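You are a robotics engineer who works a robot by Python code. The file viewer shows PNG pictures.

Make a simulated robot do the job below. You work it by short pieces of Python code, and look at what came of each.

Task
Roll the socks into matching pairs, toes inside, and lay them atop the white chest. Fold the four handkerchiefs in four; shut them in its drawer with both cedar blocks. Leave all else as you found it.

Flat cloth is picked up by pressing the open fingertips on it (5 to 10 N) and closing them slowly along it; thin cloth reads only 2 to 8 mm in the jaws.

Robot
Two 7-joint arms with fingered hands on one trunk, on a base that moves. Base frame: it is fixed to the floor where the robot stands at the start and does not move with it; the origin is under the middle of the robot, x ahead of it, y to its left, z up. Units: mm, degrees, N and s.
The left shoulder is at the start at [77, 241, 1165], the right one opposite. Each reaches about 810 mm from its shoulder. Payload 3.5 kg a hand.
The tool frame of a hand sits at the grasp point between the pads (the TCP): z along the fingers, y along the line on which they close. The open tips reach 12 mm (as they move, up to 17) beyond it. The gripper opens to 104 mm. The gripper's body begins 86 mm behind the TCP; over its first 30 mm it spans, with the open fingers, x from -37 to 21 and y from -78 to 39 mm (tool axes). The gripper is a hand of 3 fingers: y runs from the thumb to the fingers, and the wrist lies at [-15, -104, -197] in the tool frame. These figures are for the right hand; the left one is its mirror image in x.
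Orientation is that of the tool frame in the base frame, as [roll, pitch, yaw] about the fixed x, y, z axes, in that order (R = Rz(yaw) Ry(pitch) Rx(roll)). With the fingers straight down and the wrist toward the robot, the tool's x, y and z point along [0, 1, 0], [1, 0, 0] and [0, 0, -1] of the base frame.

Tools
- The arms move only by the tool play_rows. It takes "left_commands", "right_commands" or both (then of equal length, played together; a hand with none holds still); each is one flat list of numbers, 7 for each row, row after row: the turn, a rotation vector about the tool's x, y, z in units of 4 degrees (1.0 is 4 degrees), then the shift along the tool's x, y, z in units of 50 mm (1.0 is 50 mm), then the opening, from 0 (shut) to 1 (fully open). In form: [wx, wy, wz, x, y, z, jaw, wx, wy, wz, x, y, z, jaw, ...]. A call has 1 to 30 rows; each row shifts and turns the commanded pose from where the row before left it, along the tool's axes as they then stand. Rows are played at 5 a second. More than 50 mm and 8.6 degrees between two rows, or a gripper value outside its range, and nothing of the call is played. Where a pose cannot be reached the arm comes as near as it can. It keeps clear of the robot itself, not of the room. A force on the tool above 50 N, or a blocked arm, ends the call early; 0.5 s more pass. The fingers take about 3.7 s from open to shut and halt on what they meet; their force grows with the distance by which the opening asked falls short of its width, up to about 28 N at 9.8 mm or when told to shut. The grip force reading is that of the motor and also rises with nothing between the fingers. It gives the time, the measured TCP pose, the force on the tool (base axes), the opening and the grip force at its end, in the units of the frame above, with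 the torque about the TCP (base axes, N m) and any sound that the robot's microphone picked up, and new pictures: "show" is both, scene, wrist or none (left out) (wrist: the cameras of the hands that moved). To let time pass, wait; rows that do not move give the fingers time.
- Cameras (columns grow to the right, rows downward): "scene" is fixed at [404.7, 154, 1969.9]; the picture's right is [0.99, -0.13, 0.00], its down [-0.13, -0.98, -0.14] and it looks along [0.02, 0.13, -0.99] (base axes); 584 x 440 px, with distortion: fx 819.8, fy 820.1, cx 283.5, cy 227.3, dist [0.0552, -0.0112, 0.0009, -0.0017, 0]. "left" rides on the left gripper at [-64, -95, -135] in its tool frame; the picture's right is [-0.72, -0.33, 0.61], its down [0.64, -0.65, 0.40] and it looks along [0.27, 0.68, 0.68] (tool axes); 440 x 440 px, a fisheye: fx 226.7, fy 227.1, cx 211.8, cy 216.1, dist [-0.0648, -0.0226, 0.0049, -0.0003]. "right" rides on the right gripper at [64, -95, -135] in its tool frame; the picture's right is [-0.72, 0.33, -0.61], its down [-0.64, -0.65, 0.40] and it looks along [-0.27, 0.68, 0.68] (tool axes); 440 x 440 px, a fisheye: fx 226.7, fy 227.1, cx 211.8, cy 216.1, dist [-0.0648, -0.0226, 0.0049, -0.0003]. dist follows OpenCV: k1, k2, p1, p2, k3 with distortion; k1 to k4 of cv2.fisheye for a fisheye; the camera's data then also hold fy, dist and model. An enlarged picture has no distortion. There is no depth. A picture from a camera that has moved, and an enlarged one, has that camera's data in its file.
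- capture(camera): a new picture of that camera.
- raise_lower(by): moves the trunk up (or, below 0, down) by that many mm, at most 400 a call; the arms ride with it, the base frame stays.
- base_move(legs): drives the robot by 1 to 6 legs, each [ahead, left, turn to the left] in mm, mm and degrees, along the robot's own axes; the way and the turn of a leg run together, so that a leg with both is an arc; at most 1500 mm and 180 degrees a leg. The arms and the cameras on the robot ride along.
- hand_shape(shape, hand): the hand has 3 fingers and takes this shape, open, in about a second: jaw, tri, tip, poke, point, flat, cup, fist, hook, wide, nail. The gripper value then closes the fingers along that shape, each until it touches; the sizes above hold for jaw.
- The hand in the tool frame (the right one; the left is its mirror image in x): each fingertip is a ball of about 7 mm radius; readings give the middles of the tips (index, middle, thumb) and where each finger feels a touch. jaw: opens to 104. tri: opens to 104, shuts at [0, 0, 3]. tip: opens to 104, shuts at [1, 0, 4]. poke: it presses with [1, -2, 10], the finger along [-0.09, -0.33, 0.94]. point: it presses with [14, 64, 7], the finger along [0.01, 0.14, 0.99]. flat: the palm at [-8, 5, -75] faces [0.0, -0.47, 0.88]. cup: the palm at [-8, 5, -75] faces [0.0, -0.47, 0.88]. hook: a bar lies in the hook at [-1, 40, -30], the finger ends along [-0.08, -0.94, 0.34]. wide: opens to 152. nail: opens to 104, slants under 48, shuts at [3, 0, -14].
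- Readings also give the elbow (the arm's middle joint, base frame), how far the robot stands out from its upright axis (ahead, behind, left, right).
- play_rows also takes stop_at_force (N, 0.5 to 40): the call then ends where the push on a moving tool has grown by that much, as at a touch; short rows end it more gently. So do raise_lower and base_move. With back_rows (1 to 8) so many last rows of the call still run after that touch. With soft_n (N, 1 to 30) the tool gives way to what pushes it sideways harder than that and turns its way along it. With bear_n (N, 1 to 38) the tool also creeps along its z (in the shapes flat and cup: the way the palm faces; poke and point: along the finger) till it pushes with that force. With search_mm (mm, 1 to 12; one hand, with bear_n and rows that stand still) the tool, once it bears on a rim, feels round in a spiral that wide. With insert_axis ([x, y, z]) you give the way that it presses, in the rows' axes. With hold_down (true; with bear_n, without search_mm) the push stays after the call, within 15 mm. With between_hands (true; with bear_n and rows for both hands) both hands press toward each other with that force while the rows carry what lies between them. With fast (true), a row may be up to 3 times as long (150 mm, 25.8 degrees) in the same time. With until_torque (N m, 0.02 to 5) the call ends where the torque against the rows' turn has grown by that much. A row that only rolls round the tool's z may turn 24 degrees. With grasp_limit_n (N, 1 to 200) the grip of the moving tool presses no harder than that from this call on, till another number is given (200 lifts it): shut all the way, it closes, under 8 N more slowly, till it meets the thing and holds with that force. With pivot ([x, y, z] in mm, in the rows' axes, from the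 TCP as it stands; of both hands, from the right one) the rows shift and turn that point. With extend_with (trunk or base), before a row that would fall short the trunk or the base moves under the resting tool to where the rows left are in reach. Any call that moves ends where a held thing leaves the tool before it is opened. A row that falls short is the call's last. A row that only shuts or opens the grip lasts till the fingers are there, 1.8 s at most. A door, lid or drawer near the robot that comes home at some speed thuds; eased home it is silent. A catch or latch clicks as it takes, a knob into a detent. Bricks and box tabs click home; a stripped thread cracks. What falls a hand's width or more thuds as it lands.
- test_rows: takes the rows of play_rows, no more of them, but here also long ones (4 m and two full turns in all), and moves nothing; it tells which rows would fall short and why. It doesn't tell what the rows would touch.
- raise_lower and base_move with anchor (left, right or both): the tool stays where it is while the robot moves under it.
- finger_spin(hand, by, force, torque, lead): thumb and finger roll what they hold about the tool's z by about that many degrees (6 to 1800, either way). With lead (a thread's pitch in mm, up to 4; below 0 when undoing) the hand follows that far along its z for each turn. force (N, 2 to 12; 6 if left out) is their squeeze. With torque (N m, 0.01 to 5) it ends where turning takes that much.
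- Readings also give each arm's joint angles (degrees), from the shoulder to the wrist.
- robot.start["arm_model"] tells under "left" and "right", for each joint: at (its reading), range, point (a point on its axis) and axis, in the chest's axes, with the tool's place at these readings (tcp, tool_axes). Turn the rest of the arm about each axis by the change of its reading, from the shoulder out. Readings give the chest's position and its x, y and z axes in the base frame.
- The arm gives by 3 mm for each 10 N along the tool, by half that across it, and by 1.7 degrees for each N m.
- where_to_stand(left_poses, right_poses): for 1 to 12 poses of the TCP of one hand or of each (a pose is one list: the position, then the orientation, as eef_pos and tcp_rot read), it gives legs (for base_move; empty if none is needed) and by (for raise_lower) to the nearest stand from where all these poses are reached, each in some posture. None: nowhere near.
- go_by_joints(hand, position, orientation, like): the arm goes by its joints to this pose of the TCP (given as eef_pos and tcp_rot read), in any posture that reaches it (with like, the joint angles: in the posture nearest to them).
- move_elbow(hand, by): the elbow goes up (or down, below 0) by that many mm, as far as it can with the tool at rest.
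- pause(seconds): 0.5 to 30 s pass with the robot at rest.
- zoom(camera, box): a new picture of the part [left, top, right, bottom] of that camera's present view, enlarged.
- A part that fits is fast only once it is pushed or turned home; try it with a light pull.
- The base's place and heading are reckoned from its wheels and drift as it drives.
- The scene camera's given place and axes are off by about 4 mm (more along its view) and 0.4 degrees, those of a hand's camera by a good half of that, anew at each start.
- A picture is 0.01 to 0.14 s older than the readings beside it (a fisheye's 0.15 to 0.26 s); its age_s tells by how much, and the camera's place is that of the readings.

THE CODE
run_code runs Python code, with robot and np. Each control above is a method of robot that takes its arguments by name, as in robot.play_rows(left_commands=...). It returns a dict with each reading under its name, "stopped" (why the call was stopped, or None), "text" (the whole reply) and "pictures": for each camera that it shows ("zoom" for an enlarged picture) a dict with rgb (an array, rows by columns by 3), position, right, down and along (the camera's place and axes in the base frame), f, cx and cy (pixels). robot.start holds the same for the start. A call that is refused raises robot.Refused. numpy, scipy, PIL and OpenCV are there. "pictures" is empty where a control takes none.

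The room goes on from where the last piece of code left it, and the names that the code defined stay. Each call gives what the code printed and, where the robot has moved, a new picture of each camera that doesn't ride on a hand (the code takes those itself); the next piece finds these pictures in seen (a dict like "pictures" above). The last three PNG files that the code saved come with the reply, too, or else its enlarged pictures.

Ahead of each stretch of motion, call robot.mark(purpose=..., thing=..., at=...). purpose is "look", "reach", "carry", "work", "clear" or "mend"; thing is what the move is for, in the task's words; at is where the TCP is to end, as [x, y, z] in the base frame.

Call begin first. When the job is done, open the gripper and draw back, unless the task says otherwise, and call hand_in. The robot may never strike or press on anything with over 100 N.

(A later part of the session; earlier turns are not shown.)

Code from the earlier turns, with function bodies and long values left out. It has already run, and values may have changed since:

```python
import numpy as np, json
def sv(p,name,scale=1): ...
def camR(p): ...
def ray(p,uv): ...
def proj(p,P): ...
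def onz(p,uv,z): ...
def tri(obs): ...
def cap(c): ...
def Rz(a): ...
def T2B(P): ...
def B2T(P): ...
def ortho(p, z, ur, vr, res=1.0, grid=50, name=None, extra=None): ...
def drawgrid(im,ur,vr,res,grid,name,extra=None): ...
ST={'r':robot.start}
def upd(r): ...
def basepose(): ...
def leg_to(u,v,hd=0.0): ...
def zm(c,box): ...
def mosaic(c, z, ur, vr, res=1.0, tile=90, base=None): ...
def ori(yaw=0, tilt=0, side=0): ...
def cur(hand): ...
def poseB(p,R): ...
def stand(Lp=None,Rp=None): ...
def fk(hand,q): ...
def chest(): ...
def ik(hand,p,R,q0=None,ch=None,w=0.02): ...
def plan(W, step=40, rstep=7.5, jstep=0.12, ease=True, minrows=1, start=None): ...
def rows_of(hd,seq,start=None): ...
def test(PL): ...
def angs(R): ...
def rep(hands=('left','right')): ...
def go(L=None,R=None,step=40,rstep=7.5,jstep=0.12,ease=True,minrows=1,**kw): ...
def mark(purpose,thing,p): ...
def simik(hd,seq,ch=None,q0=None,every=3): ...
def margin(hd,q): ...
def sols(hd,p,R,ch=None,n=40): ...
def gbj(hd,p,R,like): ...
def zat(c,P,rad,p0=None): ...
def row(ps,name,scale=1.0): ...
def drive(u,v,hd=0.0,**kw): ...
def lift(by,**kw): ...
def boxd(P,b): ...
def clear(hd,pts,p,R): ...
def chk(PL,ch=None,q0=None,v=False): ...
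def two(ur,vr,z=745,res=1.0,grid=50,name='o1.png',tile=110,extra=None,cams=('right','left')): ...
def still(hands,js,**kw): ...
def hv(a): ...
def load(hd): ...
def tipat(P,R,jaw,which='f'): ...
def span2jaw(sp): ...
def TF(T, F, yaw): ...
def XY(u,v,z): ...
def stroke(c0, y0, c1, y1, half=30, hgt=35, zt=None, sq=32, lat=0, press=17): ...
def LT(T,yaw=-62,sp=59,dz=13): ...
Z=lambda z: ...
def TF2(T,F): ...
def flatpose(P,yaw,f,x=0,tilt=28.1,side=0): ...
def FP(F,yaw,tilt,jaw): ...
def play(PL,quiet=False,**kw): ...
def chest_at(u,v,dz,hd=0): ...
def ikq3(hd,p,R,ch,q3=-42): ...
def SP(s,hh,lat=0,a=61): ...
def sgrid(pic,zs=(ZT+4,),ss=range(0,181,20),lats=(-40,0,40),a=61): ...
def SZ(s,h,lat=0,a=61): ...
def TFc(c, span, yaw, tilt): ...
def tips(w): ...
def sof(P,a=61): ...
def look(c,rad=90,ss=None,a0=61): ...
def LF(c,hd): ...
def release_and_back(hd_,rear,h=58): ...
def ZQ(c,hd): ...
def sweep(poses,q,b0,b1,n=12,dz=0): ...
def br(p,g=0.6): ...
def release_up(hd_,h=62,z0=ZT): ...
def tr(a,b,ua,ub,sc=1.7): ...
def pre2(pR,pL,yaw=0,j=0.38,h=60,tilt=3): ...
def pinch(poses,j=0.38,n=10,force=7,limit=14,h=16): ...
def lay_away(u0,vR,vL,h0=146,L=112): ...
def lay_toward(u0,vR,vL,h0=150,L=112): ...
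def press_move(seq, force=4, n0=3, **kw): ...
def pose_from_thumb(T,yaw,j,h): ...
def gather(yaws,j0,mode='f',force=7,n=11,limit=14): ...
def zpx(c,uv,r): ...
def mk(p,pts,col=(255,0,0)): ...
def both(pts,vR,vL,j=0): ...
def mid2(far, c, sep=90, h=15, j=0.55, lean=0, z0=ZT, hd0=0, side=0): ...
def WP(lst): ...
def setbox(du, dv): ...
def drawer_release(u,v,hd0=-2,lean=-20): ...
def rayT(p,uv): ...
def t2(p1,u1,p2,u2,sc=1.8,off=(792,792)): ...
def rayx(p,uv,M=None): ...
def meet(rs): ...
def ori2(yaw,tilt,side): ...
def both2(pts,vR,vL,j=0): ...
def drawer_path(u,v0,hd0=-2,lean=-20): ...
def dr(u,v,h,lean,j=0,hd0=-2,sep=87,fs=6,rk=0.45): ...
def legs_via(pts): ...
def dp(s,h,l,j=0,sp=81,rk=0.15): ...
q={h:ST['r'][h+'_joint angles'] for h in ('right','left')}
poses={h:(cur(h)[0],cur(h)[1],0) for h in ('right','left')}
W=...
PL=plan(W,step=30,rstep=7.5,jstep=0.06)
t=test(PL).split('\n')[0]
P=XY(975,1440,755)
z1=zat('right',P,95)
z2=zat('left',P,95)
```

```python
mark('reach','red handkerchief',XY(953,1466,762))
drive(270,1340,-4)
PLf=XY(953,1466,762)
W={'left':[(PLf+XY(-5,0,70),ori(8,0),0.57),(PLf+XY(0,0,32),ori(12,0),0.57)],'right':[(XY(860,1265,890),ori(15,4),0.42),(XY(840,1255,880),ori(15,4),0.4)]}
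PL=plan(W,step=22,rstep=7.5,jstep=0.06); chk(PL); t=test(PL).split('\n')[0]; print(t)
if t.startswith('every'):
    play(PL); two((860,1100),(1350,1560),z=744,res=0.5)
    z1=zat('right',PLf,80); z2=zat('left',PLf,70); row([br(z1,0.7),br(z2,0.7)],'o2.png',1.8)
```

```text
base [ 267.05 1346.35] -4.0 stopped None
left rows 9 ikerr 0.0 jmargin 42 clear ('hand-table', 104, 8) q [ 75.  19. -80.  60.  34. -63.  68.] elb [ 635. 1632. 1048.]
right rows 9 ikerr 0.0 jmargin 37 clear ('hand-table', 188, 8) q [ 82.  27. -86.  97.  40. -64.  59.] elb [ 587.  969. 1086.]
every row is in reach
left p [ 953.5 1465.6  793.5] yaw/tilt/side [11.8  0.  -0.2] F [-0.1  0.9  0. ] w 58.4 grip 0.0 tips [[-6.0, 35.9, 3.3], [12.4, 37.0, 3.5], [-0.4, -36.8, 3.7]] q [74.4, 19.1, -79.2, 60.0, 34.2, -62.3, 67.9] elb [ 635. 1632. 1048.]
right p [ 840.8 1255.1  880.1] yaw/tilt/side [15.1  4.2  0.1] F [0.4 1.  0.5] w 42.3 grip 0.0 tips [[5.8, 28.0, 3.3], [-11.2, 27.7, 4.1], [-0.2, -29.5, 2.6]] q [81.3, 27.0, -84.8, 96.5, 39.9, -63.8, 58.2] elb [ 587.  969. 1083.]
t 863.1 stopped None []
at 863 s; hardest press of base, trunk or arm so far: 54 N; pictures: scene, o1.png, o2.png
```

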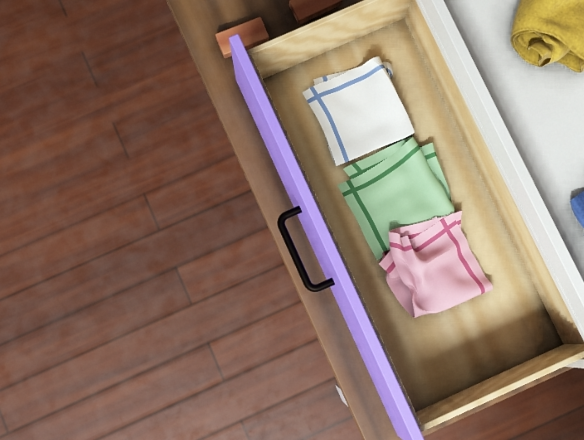

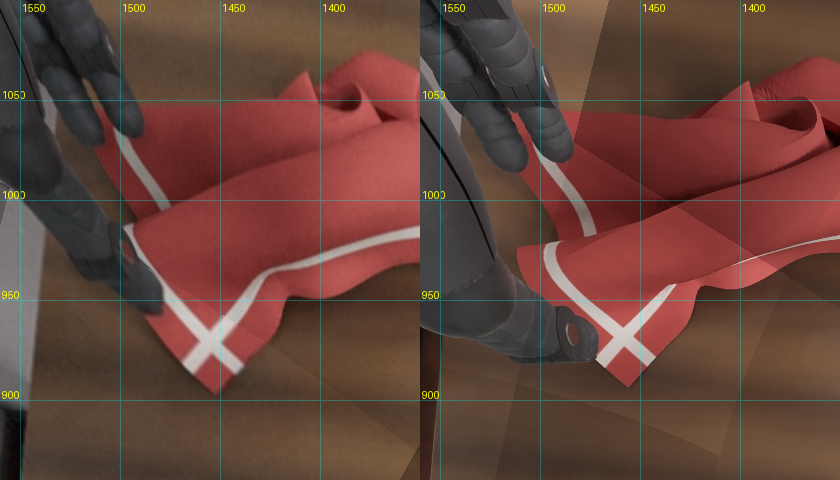

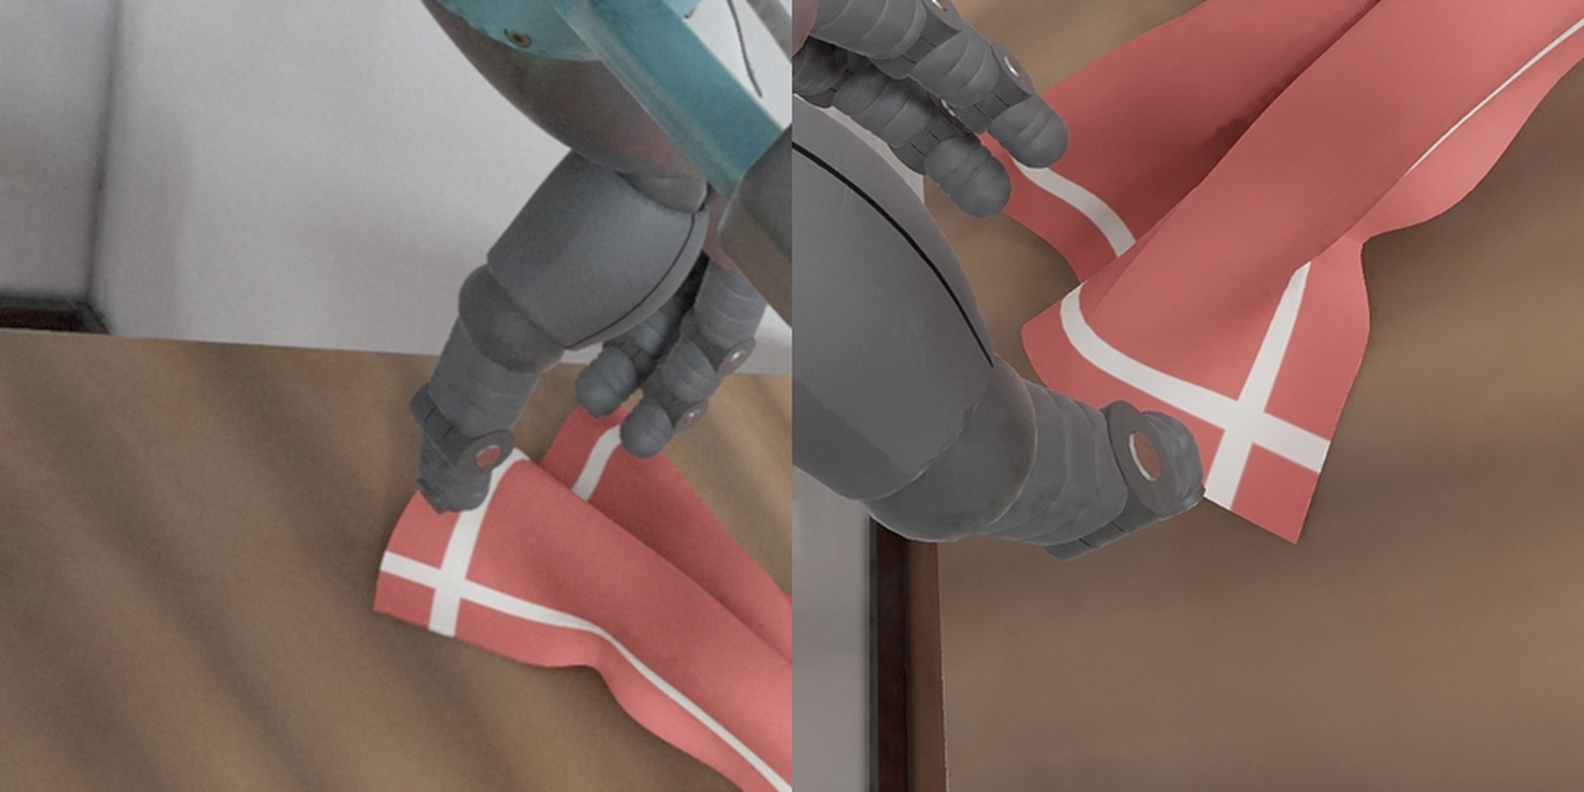

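```python
PLf=XY(951,1461,762); R=ori(12,0)
seq=plan({'left':[(PLf,R,0.55)]},step=12)['left']+[(PLf,R,j) for j in list(np.linspace(0.5,0,10))+[0,0]]
mark('work','red handkerchief',PLf); play({'left':seq},grasp_limit_n=14)
z1=zat('right',PLf,80); z2=zat('left',PLf,70); row([br(z1,0.7),br(z2,0.7)],'o2.png',1.8)
W={'left':[(PLf+XY(-5,-15,80),ori(5,3),0),(XY(880,1430,960),ori(-20,10),0),(XY(770,1430,1060),ori(-45,14),0)],
   'right':[(XY(830,1235,885),ori(12,3,10),0.38),(XY(800,1215,895),ori(8,2,25),0.36),(XY(760,1215,900),ori(5,0,40),0.34)]}
PL=plan(W,step=24,rstep=6,jstep=0.06); chk(PL); t=test(PL).split('\n')[0]; print(t)
```

```text
left p [ 950.6 1461.3  762.2] yaw/tilt/side [12.1 -0.1  0.2] F [-0.   0.9  0.1] w 9.4 grip 13.8 tips [[-7.1, 9.1, 2.5], [11.0, 9.4, 2.7], [-1.0, -5.3, 0.7]] q [71.8, 16.2, -79.7, 54.7, 31.9, -59.0, 68.7] elb [ 631. 1617. 1034.]
t 868.6 stopped None []
left rows 18 ikerr 0.0 jmargin 20 clear ('hand-table', 86, 0) q [ 91.  55. -68. 124.  70. -61.  32.] elb [ 573. 1795. 1149.]
right rows 18 ikerr 0.0 jmargin 30 clear ('hand-table', 187, 17) q [ 66.  54. -73. 114.  57. -36.  68.] elb [ 481.  861. 1063.]
every row is in reach
at 869 s; hardest press of base, trunk or arm so far: 54 N; pictures: scene, o2.png
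```

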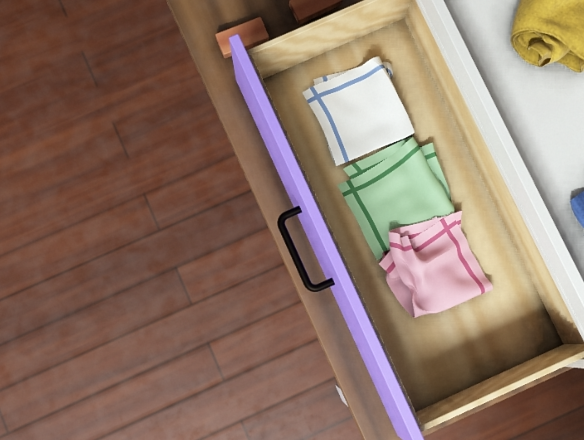

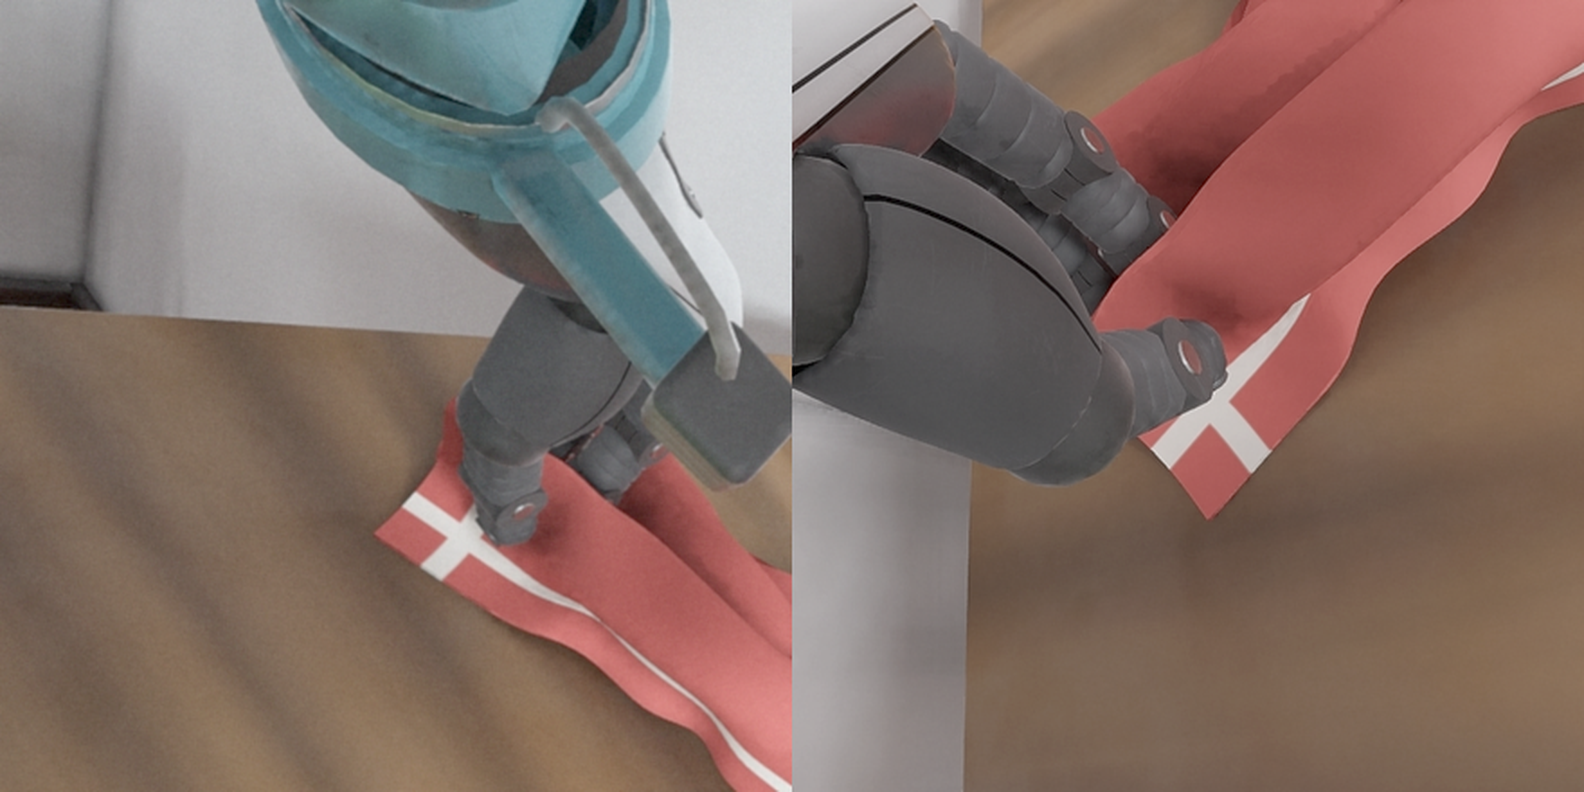

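```python
mark('work','red handkerchief',XY(770,1430,1060)); play(PL)
upd(robot.pause(seconds=2.0))
a2=cap('right'); b2=cap('left'); row([br(a2,0.8),br(b2,0.8)],'o1.png',1.8)
```

```text
left p [ 769.6 1430.  1059.6] yaw/tilt/side [-44.9  14.    0.3] F [-0.1  1.  -0.2] w 8.0 grip 14.6 tips [[-5.5, 9.6, 3.2], [11.3, 9.4, 2.6], [-1.0, -5.3, 0.7]] q [92.2, 54.8, -69.0, 124.8, 69.5, -60.5, 32.6] elb [ 573. 1796. 1152.]
right p [ 760.1 1215.4  900.2] yaw/tilt/side [ 4.8 -0.4 40. ] F [ 0.3 -1.4 -0.7] w 35.7 grip 0.1 tips [[6.8, 24.0, 4.0], [-11.0, 23.8, 3.8], [-0.1, -24.7, 2.6]] q [65.9, 53.8, -73.2, 113.9, 57.9, -36.6, 67.8] elb [ 482.  861. 1062.]
t 872.7 stopped None []
at 875 s; hardest press of base, trunk or arm so far: 54 N; pictures: scene, o1.png
```

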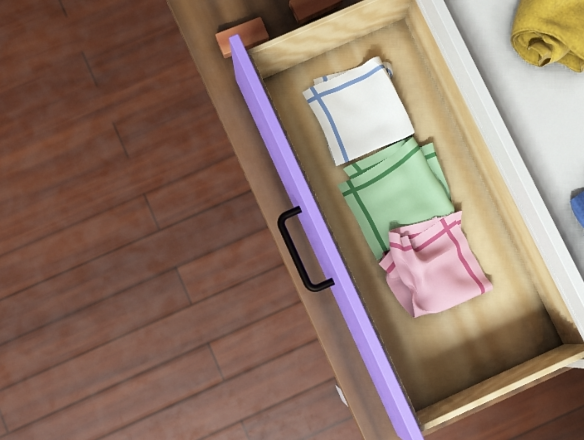

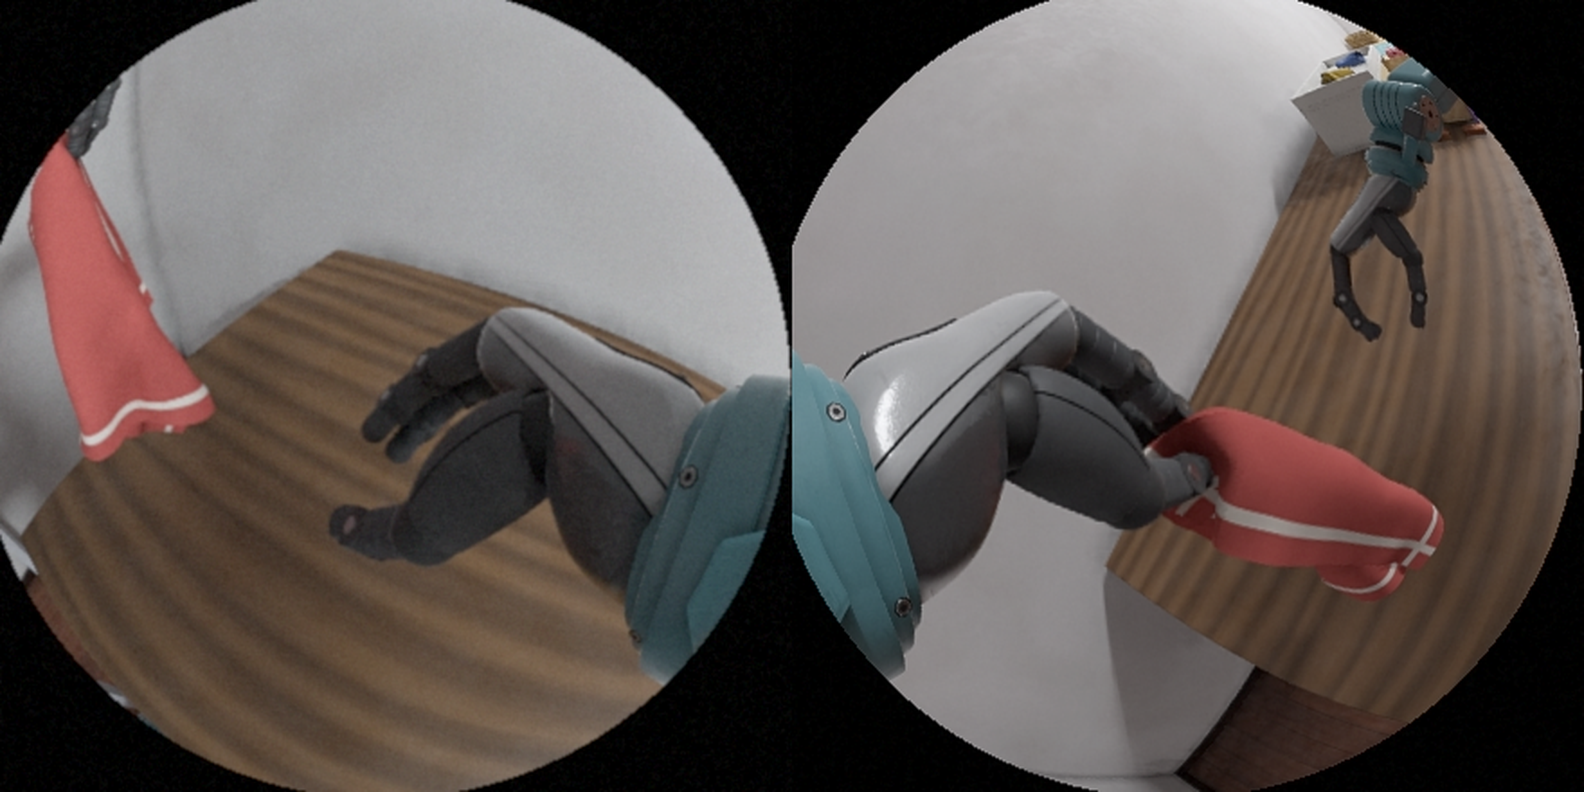

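```python
z1=zpx('right',(135/1.8,340/1.8),72); z2=zpx('left',((1335-792)/1.8,520/1.8),72); row([br(z1,0.8),br(z2,0.7)],'o1.png',1.8)
pl=cur('left')[0]
def onsphere(p,uv,Ls,c=None):
    c=cur('left')[0] if c is None else c
    o,d=rayx(p,uv); ts=np.arange(100,600,0.5); X=o+ts[:,None]*d; D=np.linalg.norm(X-c,axis=1); i0=D.argmin()
    return [X[i0+np.abs(D[i0:]-l).argmin()].round(0) for l in Ls]
print('A',onsphere(b2,((1421-792)/1.8,547/1.8),(195,205,215)))
print('B',onsphere(a2,(150/1.8,295/1.8),(150,170,190)))
```

```text
A [array([ 707., 1409.,  876.]), array([ 710., 1406.,  865.]), array([ 713., 1404.,  854.])]
B [array([ 812., 1424.,  916.]), array([ 828., 1452.,  902.]), array([ 841., 1475.,  890.])]
at 875 s; hardest press of base, trunk or arm so far: 54 N; pictures: o1.png
```

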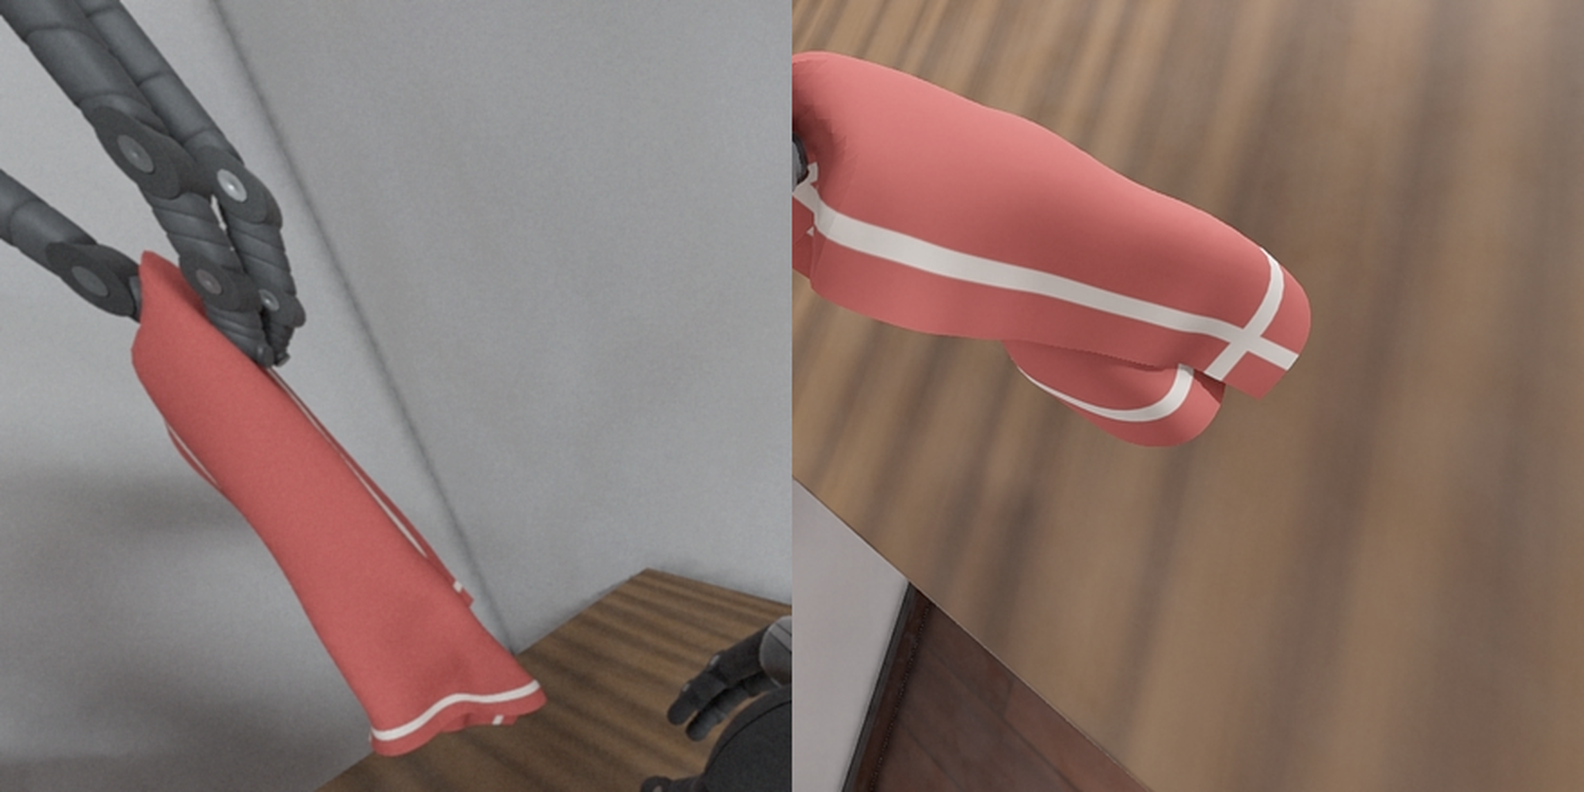

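```python
W={'left':[(XY(717,1385,1070),ori(-128,8),0)],'right':[(XY(780,1235,905),ori(38,0,46),0.34)]}
PL=plan(W,step=18,rstep=5.5,jstep=0.06); chk(PL); t=test(PL).split('\n')[0]; print(t)
if t.startswith('every'):
    mark('reach','red handkerchief',XY(740,1340,915)); play(PL); upd(robot.pause(seconds=2.0))
    a2=cap('right'); z1=zat('right',XY(725,1375,890),95); row([br(a2,0.8),br(z1,0.8)],'o1.png',1.8)
```

```text
left rows 18 ikerr 0.0 jmargin 20 clear ('fore2-wall', 321, 17) q [ 92.  28. -63.  85. 123. -94. -60.] elb [ 646. 1680. 1145.]
right rows 18 ikerr 0.0 jmargin 31 clear ('hand-table', 184, 17) q [ 69.  37. -65.  78. 114. -57.  -5.] elb [ 542.  924. 1044.]
every row is in reach
left p [ 717.  1385.5 1070.6] yaw/tilt/side [-127.9    8.3    0. ] F [-0.1  0.3  0. ] w 8.0 grip 13.8 tips [[-5.7, 8.5, 3.3], [11.3, 9.4, 2.6], [-1.0, -5.3, 0.7]] q [92.4, 28.6, -62.9, 84.8, 123.5, -93.4, -60.5] elb [ 645. 1681. 1146.]
right p [ 780.1 1235.2  905. ] yaw/tilt/side [37.9 -0.1 46.1] F [-0.2 -1.4 -1.5] w 36.0 grip 0.1 tips [[6.8, 24.0, 4.0], [-11.0, 23.8, 3.8], [-0.1, -24.7, 2.6]] q [69.6, 37.0, -67.3, 78.1, 115.7, -56.3, -5.5] elb [ 543.  923. 1049.]
t 879.3 stopped None []
at 881 s; hardest press of base, trunk or arm so far: 54 N; pictures: scene, o1.png
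```

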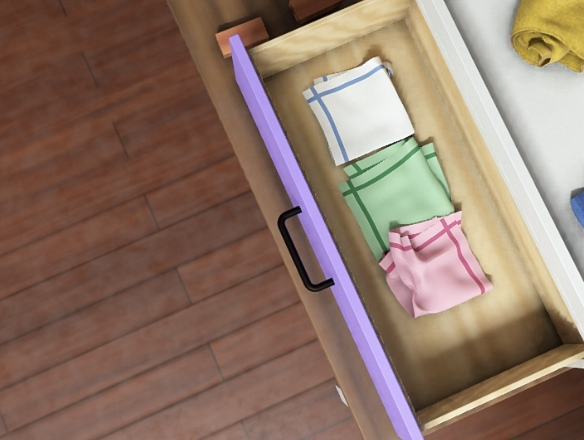

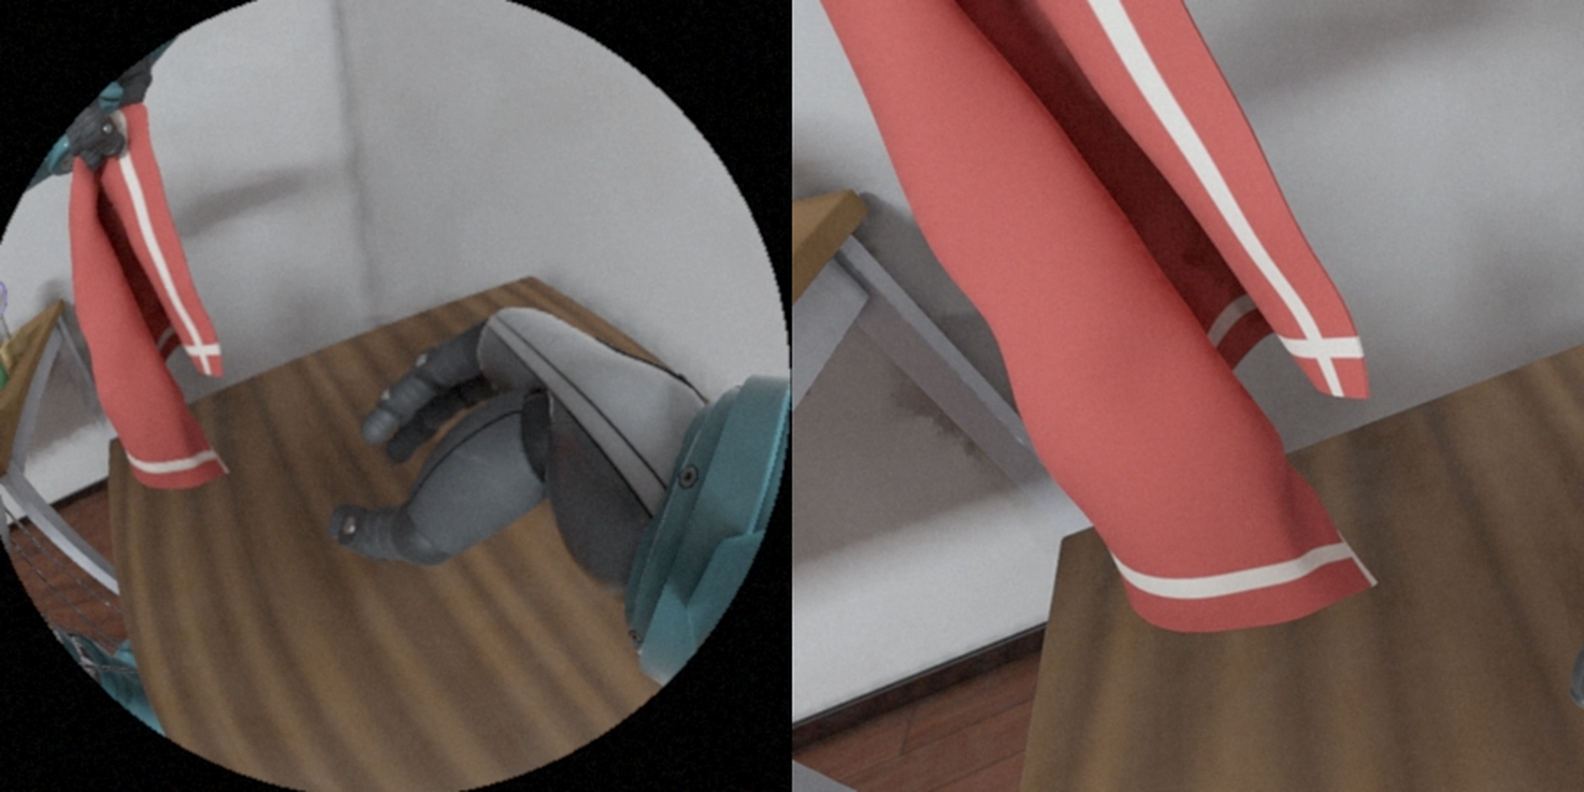

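```python
print('tip',onsphere(z1,((1369-792)/1.8,397/1.8),(150,160,170,180,190,200)))
print('cross',onsphere(z1,((1322-792)/1.8,348/1.8),(135,145,155,165,175)))
print('C',onsphere(z1,((1376-792)/1.8,583/1.8),(240,260,280)))
b2=cap('left'); z2=zat('left',XY(735,1360,900),80); row([br(b2,0.8),br(z2,0.7)],'o1.png',1.8)
```

```text
tip [array([ 742., 1296.,  938.]), array([ 742., 1296.,  938.]), array([ 743., 1341.,  908.]), array([ 743., 1362.,  894.]), array([ 743., 1379.,  882.]), array([ 744., 1394.,  872.])]
cross [array([ 737., 1314.,  945.]), array([ 737., 1314.,  945.]), array([ 737., 1361.,  919.]), array([ 737., 1382.,  907.]), array([ 736., 1399.,  897.])]
C [array([ 717., 1338.,  835.]), array([ 714., 1360.,  812.]), array([ 712., 1381.,  790.])]
at 881 s; hardest press of base, trunk or arm so far: 54 N; pictures: o1.png
```

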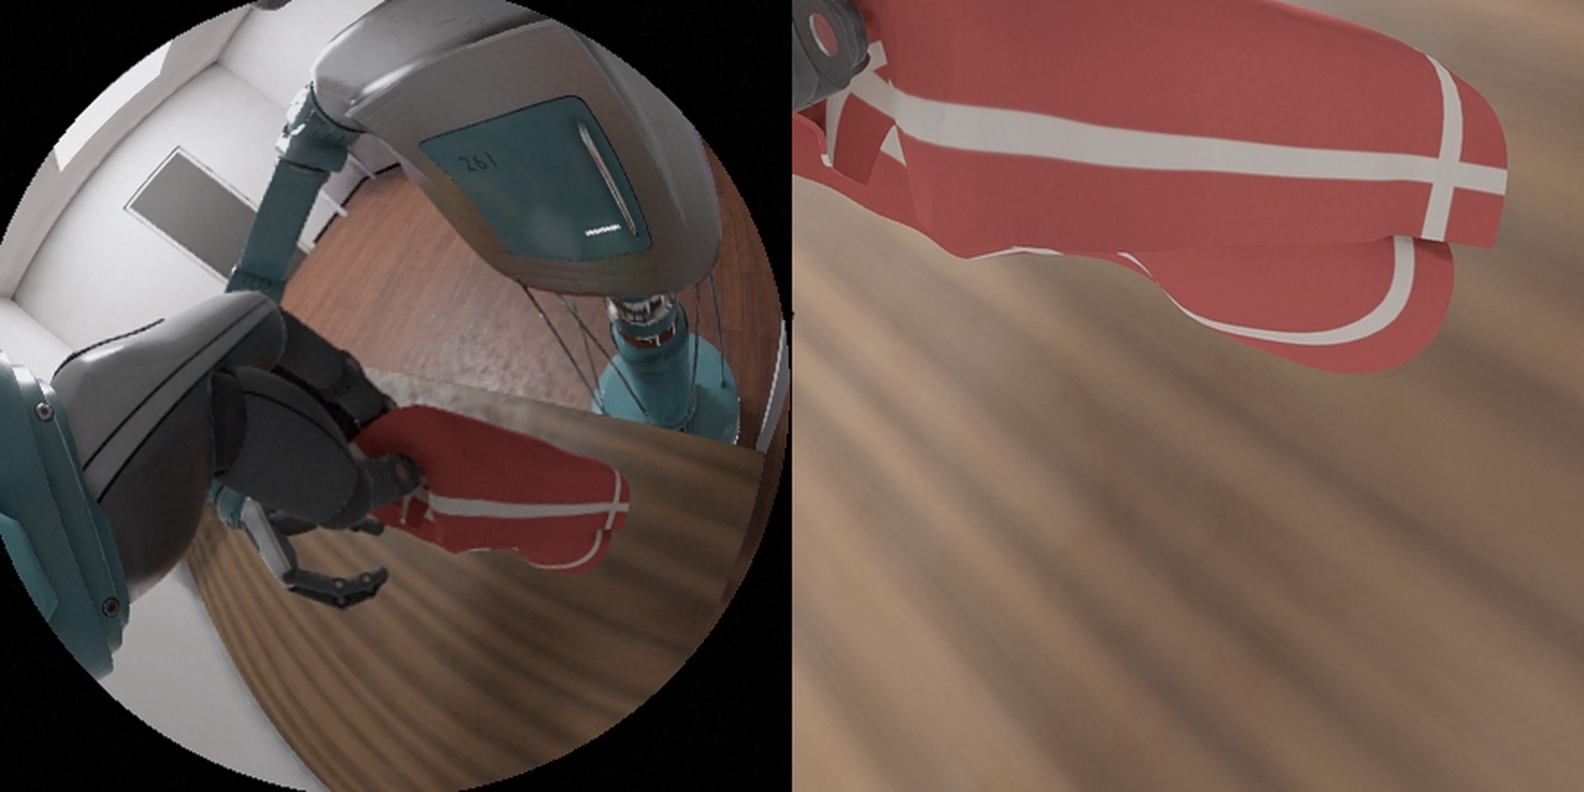

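```python
P=XY(737,1350,926); R=ori(16,0,48)
PL=plan({'right':[(XY(750,1288,926),R,0.3)]},step=18,rstep=6,jstep=0.06); chk(PL); t=test(PL).split('\n')[0]; print(t)
if t.startswith('every'):
    play(PL); a2=cap('right'); z2=zat('right',P,60); row([br(a2,0.8),br(z2,0.8)],'o1.png',1.8)
```

```text
right rows 5 ikerr 0.0 jmargin 35 clear ('hand-table', 187, 0) q [ 68.  45. -73. 109.  74. -34.  54.] elb [ 516.  892. 1052.]
every row is in reach
right p [ 749.4 1288.2  925.7] yaw/tilt/side [16.   0.3 48. ] F [-0.4 -2.1 -1. ] w 32.2 grip 0.1 tips [[5.5, 23.6, 4.4], [-10.8, 22.1, 3.9], [0.2, -22.7, 3.9]] q [73.3, 46.0, -80.5, 109.0, 74.2, -29.2, 56.6] elb [ 521.  888. 1071.]
t 882.7 stopped None []
at 883 s; hardest press of base, trunk or arm so far: 54 N; pictures: scene, o1.png
```

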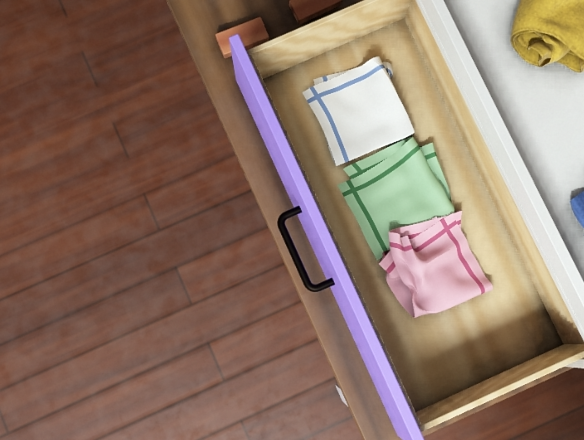

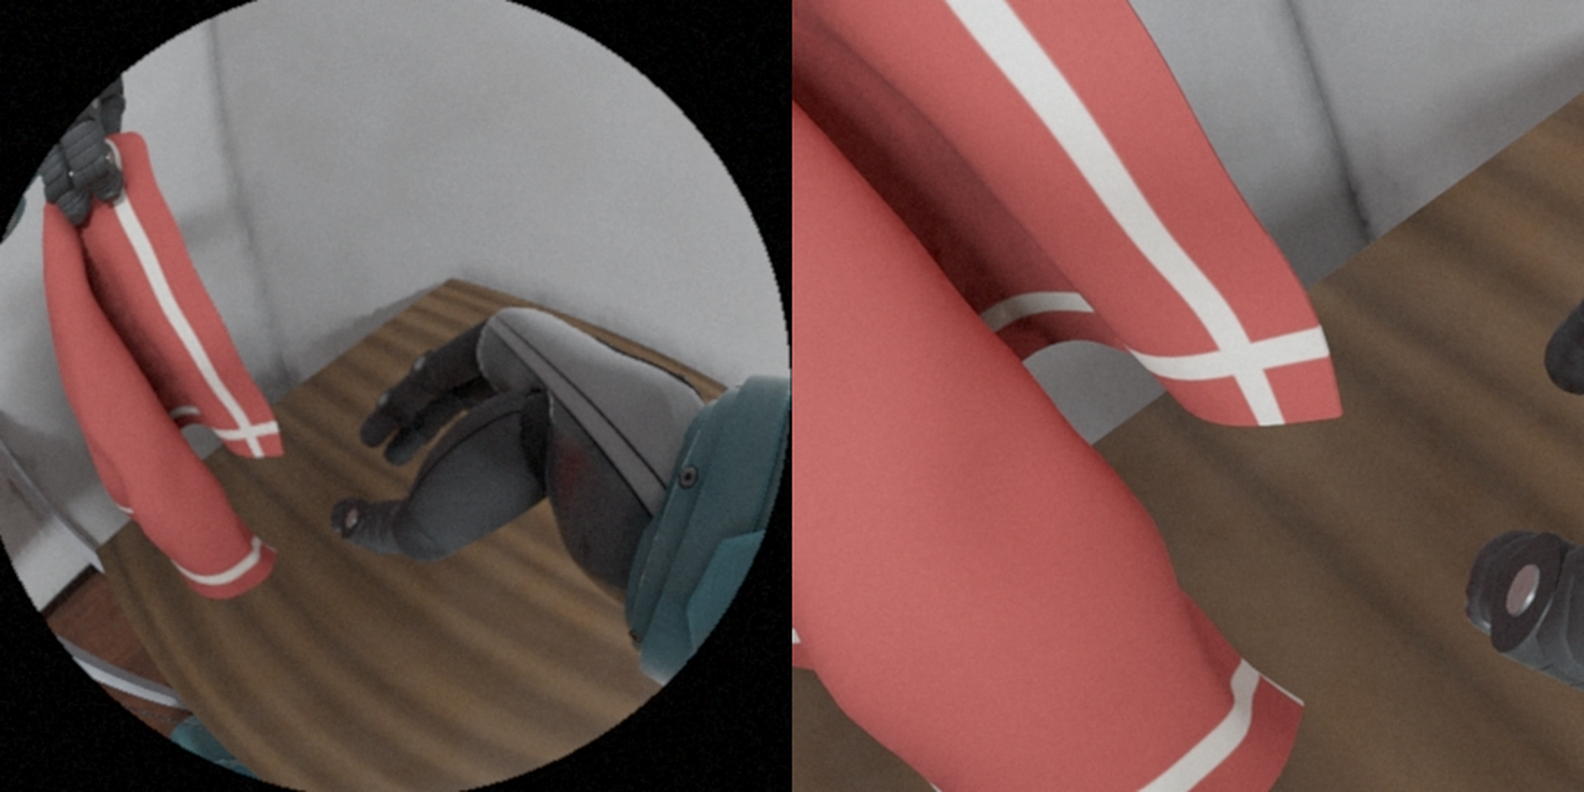

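```python
for nm,u1,u2 in (('tip',(1369,397),(1341,414)),('cross',(1322,348),(1243,358)),('s edge',(1361,346),(1323,342)),('s hem',(1339,396),(1271,424))):
    print(nm,t2(z1,u1,z2,u2))
```

```text
tip (array([ 743., 1344.,  907.]), array([0.6, 0.6]))
cross (array([ 737., 1361.,  919.]), array([0.9, 0.9]))
s edge (array([ 747., 1347.,  923.]), array([0.3, 0.3]))
s hem (array([ 735., 1359.,  902.]), array([1.1, 1.1]))
at 883 s; hardest press of base, trunk or arm so far: 54 N; pictures: none, as the robot has not moved
```

```python
P=XY(737,1361,921); R=ori(26,0,48)
seq=plan({'right':[(XY(753,1330,922),ori(24,0,48),0.32),(P,R,0.3)]},step=16,jstep=0.06)['right']
mark('reach','red handkerchief',P); play({'right':seq},quiet=True)
z3=zat('right',P,55); p,Rr=cur('right')
for y in (-8,0,8): print(y,(proj(z3,T2B(p+Rr@np.array([-2,y,4])))[0]*1.8).round(0))
row([br(z3,0.8)],'o1.png',1.8)
```

```text
-8 [385. 404.]
0 [403. 364.]
8 [420. 326.]
at 884 s; hardest press of base, trunk or arm so far: 54 N; pictures: scene, o1.png
```

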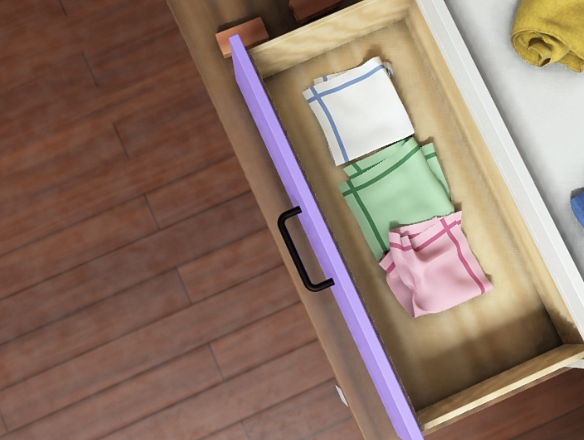

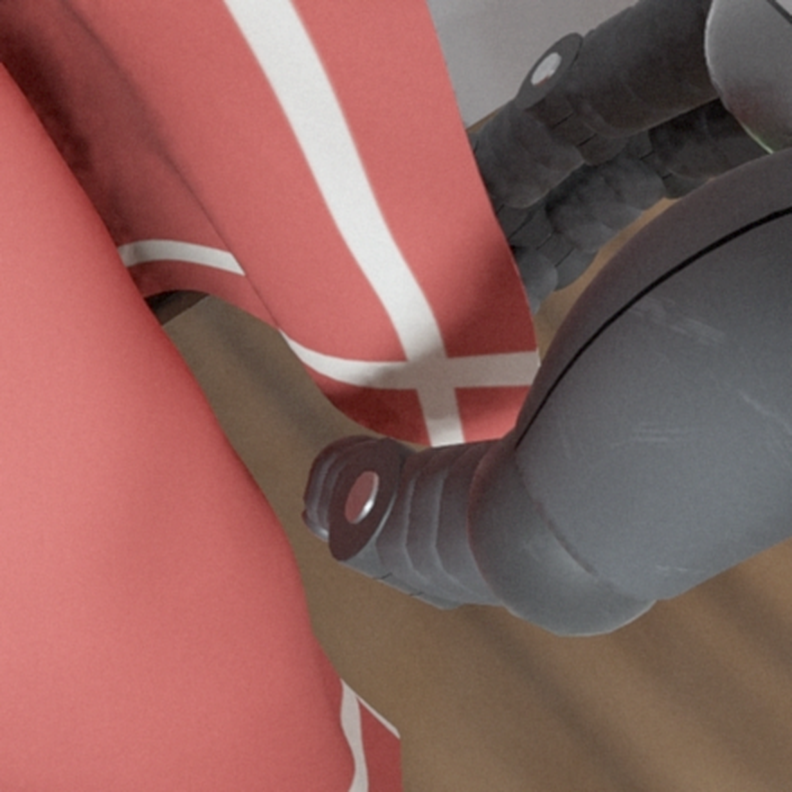

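```python
p,Rr=cur('right')
play({'right':[(p-Rr[:,2]*min(3,i+1),Rr,j) for i,j in enumerate([0.24,0.18,0.12,0.06,0,0,0])]},grasp_limit_n=14)
W={'right':[(XY(748,1320,960),ori2(42,6,32),0),(XY(770,1295,1030),ori2(72,24,0),0),(XY(790,1300,1088),ori2(100,42,-32),0)],
   'left':[(XY(730,1425,1035),ori(-105,6),0.22),(XY(765,1480,975),ori(-65,3,-20),0.34),(XY(800,1470,910),ori(-25,0,-44),0.34)]}
PL=plan(W,step=22,rstep=6.5,jstep=0.06); chk(PL); t=test(PL).split('\n')[0]; print(t)
print([ (round(np.linalg.norm(a[0]-b[0])),round(a[2],2)) for a,b in zip(PL['left'],PL['right'])])
```

```text
right p [ 738.7 1359.1  923.1] yaw/tilt/side [25.8 -0.2 47.9] F [-0.2 -1.6 -0.1] w 0.0 grip 14.0 tips [[2.0, 2.2, 2.8], [-10.4, -0.1, 3.1], [-1.8, -8.6, 4.5]] q [76.2, 33.8, -83.2, 101.5, 82.8, -31.1, 46.5] elb [ 562.  938. 1065.]
t 887.3 stopped None []
right rows 21 ikerr 0.0 jmargin 39 clear ('hand-table', 208, 0) q [ 69.  38. -51. 103. 116. -38. -66.] elb [ 539.  915. 1054.]
left rows 21 ikerr 0.0 jmargin 24 clear ('hand-table', 192, 20) q [ 68.  58. -71.  96. 110. -38.  11.] elb [ 541. 1807. 1079.]
every row is in reach
[(143, 0.03), (137, 0.07), (133, 0.11), (130, 0.16), (130, 0.2), (132, 0.23), (138, 0.25), (148, 0.26), (160, 0.28), (173, 0.3), (184, 0.32), (192, 0.34), (197, 0.34), (204, 0.34), (211, 0.34), (218, 0.34), (225, 0.34), (231, 0.34), (237, 0.34), (242, 0.34), (246, 0.34)]
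at 888 s; hardest press of base, trunk or arm so far: 54 N; pictures: scene
```

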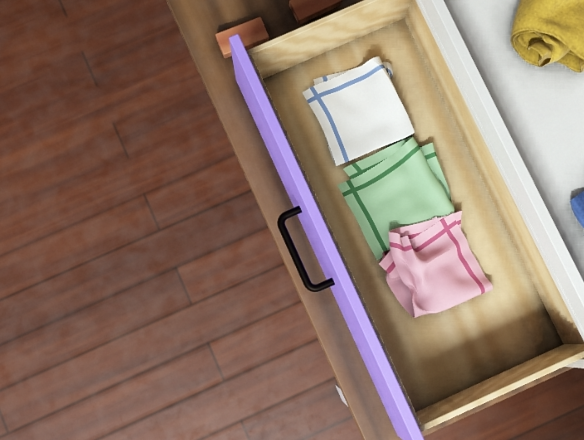

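```python
z3=zat('right',cur('right')[0],50); row([br(z3,0.8)],'o1.png',1.8)
print(ST['r']['text'][:1500])
```

```text
clock: 887.3
left_eef_pos: [307.4, 1529.0, 1069.9]
left_tcp_rot: [171.7, 0.0, -21.8]
left_force: [-0.4, 0.8, -1.1]
left_mean force: [-0.52, 0.92, -0.49]
left_wrist_torque: [-0.07, -0.11, 0.1]
left_width: 8.0
left_finger_force: 13.8
left_shape: jaw
left_fingertips: [[-5.7, 8.5, 3.3], [11.3, 9.4, 2.6], [-1.0, -5.3, 0.7]]
left_joint angles: [92.3, 28.6, -63.0, 84.8, 123.4, -93.3, -60.5]
left_elbow: [157.0, 1794.0, 1146.0]
right_eef_pos: [335.5, 1510.1, 923.1]
right_tcp_rot: [-179.8, -47.9, 131.8]
right_force: [0.3, -1.6, -0.1]
right_mean force: [0.47, -1.59, -0.9]
right_wrist_torque: [0.33, 0.08, -0.01]
right_width: 0.0
right_finger_force: 14.0
right_shape: jaw
right_fingertips: [[2.0, 2.2, 2.8], [-10.4, -0.1, 3.1], [-1.8, -8.6, 4.5]]
right_joint angles: [76.2, 33.8, -83.2, 101.5, 82.8, -31.1, 46.5]
right_elbow: [282.0, 1057.0, 1065.0]
right joints allow a turn about the tool's z of: [150.0, 0.0]
trunk travel left (down, up): [-263.0, 491.0]
robot x, y, heading: [-114.1, 1367.7, 12.0]
stands out: [590.0, 240.0, 440.0, 450.0]
chest position: [-57.9, 1378.3, 1169.0]
chest axes: [[0.966, 0.2038, -0.1589], [-0.2064, 0.9785, 0.0], [0.1555, 0.0328, 0.9873]]
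hardest press of base, trunk or arm so far: 54 N
stops so far: 2
at 888 s; hardest press of base, trunk or arm so far: 54 N; pictures: o1.png
```

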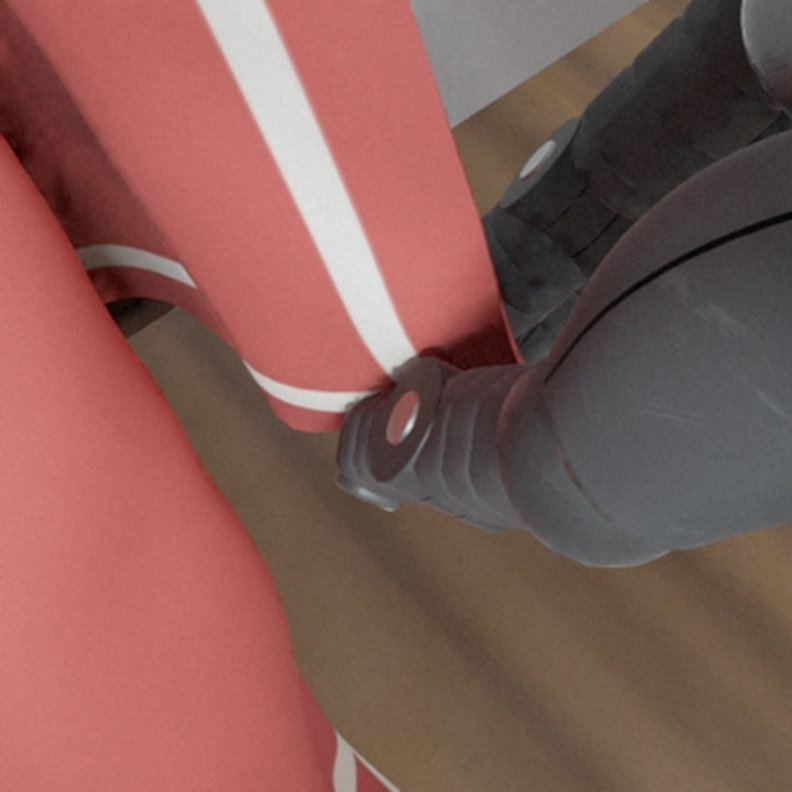

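```python
mark('work','red handkerchief',XY(790,1300,1088)); play(PL)
upd(robot.pause(seconds=2.0))
a2=cap('right'); b2=cap('left'); row([br(a2,0.8),br(b2,0.8)],'o1.png',1.8)
```

```text
right p [ 789.6 1299.7 1087.9] yaw/tilt/side [ 77.5  46.7 -23.1] F [-0.2 -2.2  0. ] w 0.0 grip 13.9 tips [[3.0, -1.3, 2.3], [-10.4, -0.1, 3.1], [-3.4, -8.9, 4.4]] q [69.1, 38.7, -52.1, 102.8, 116.8, -37.6, -66.2] elb [ 538.  913. 1056.]
left p [ 800.  1470.5  910.1] yaw/tilt/side [-25.8   0.4 -43.9] F [-1.1  0.8 -0.8] w 33.2 grip 0.1 tips [[-5.7, 24.3, 4.3], [10.7, 24.9, 4.7], [0.7, -25.8, 2.9]] q [68.4, 57.7, -71.5, 95.8, 110.9, -38.2, 10.0] elb [ 541. 1807. 1079.]
t 892.4 stopped None []
at 894 s; hardest press of base, trunk or arm so far: 54 N; pictures: scene, o1.png
```

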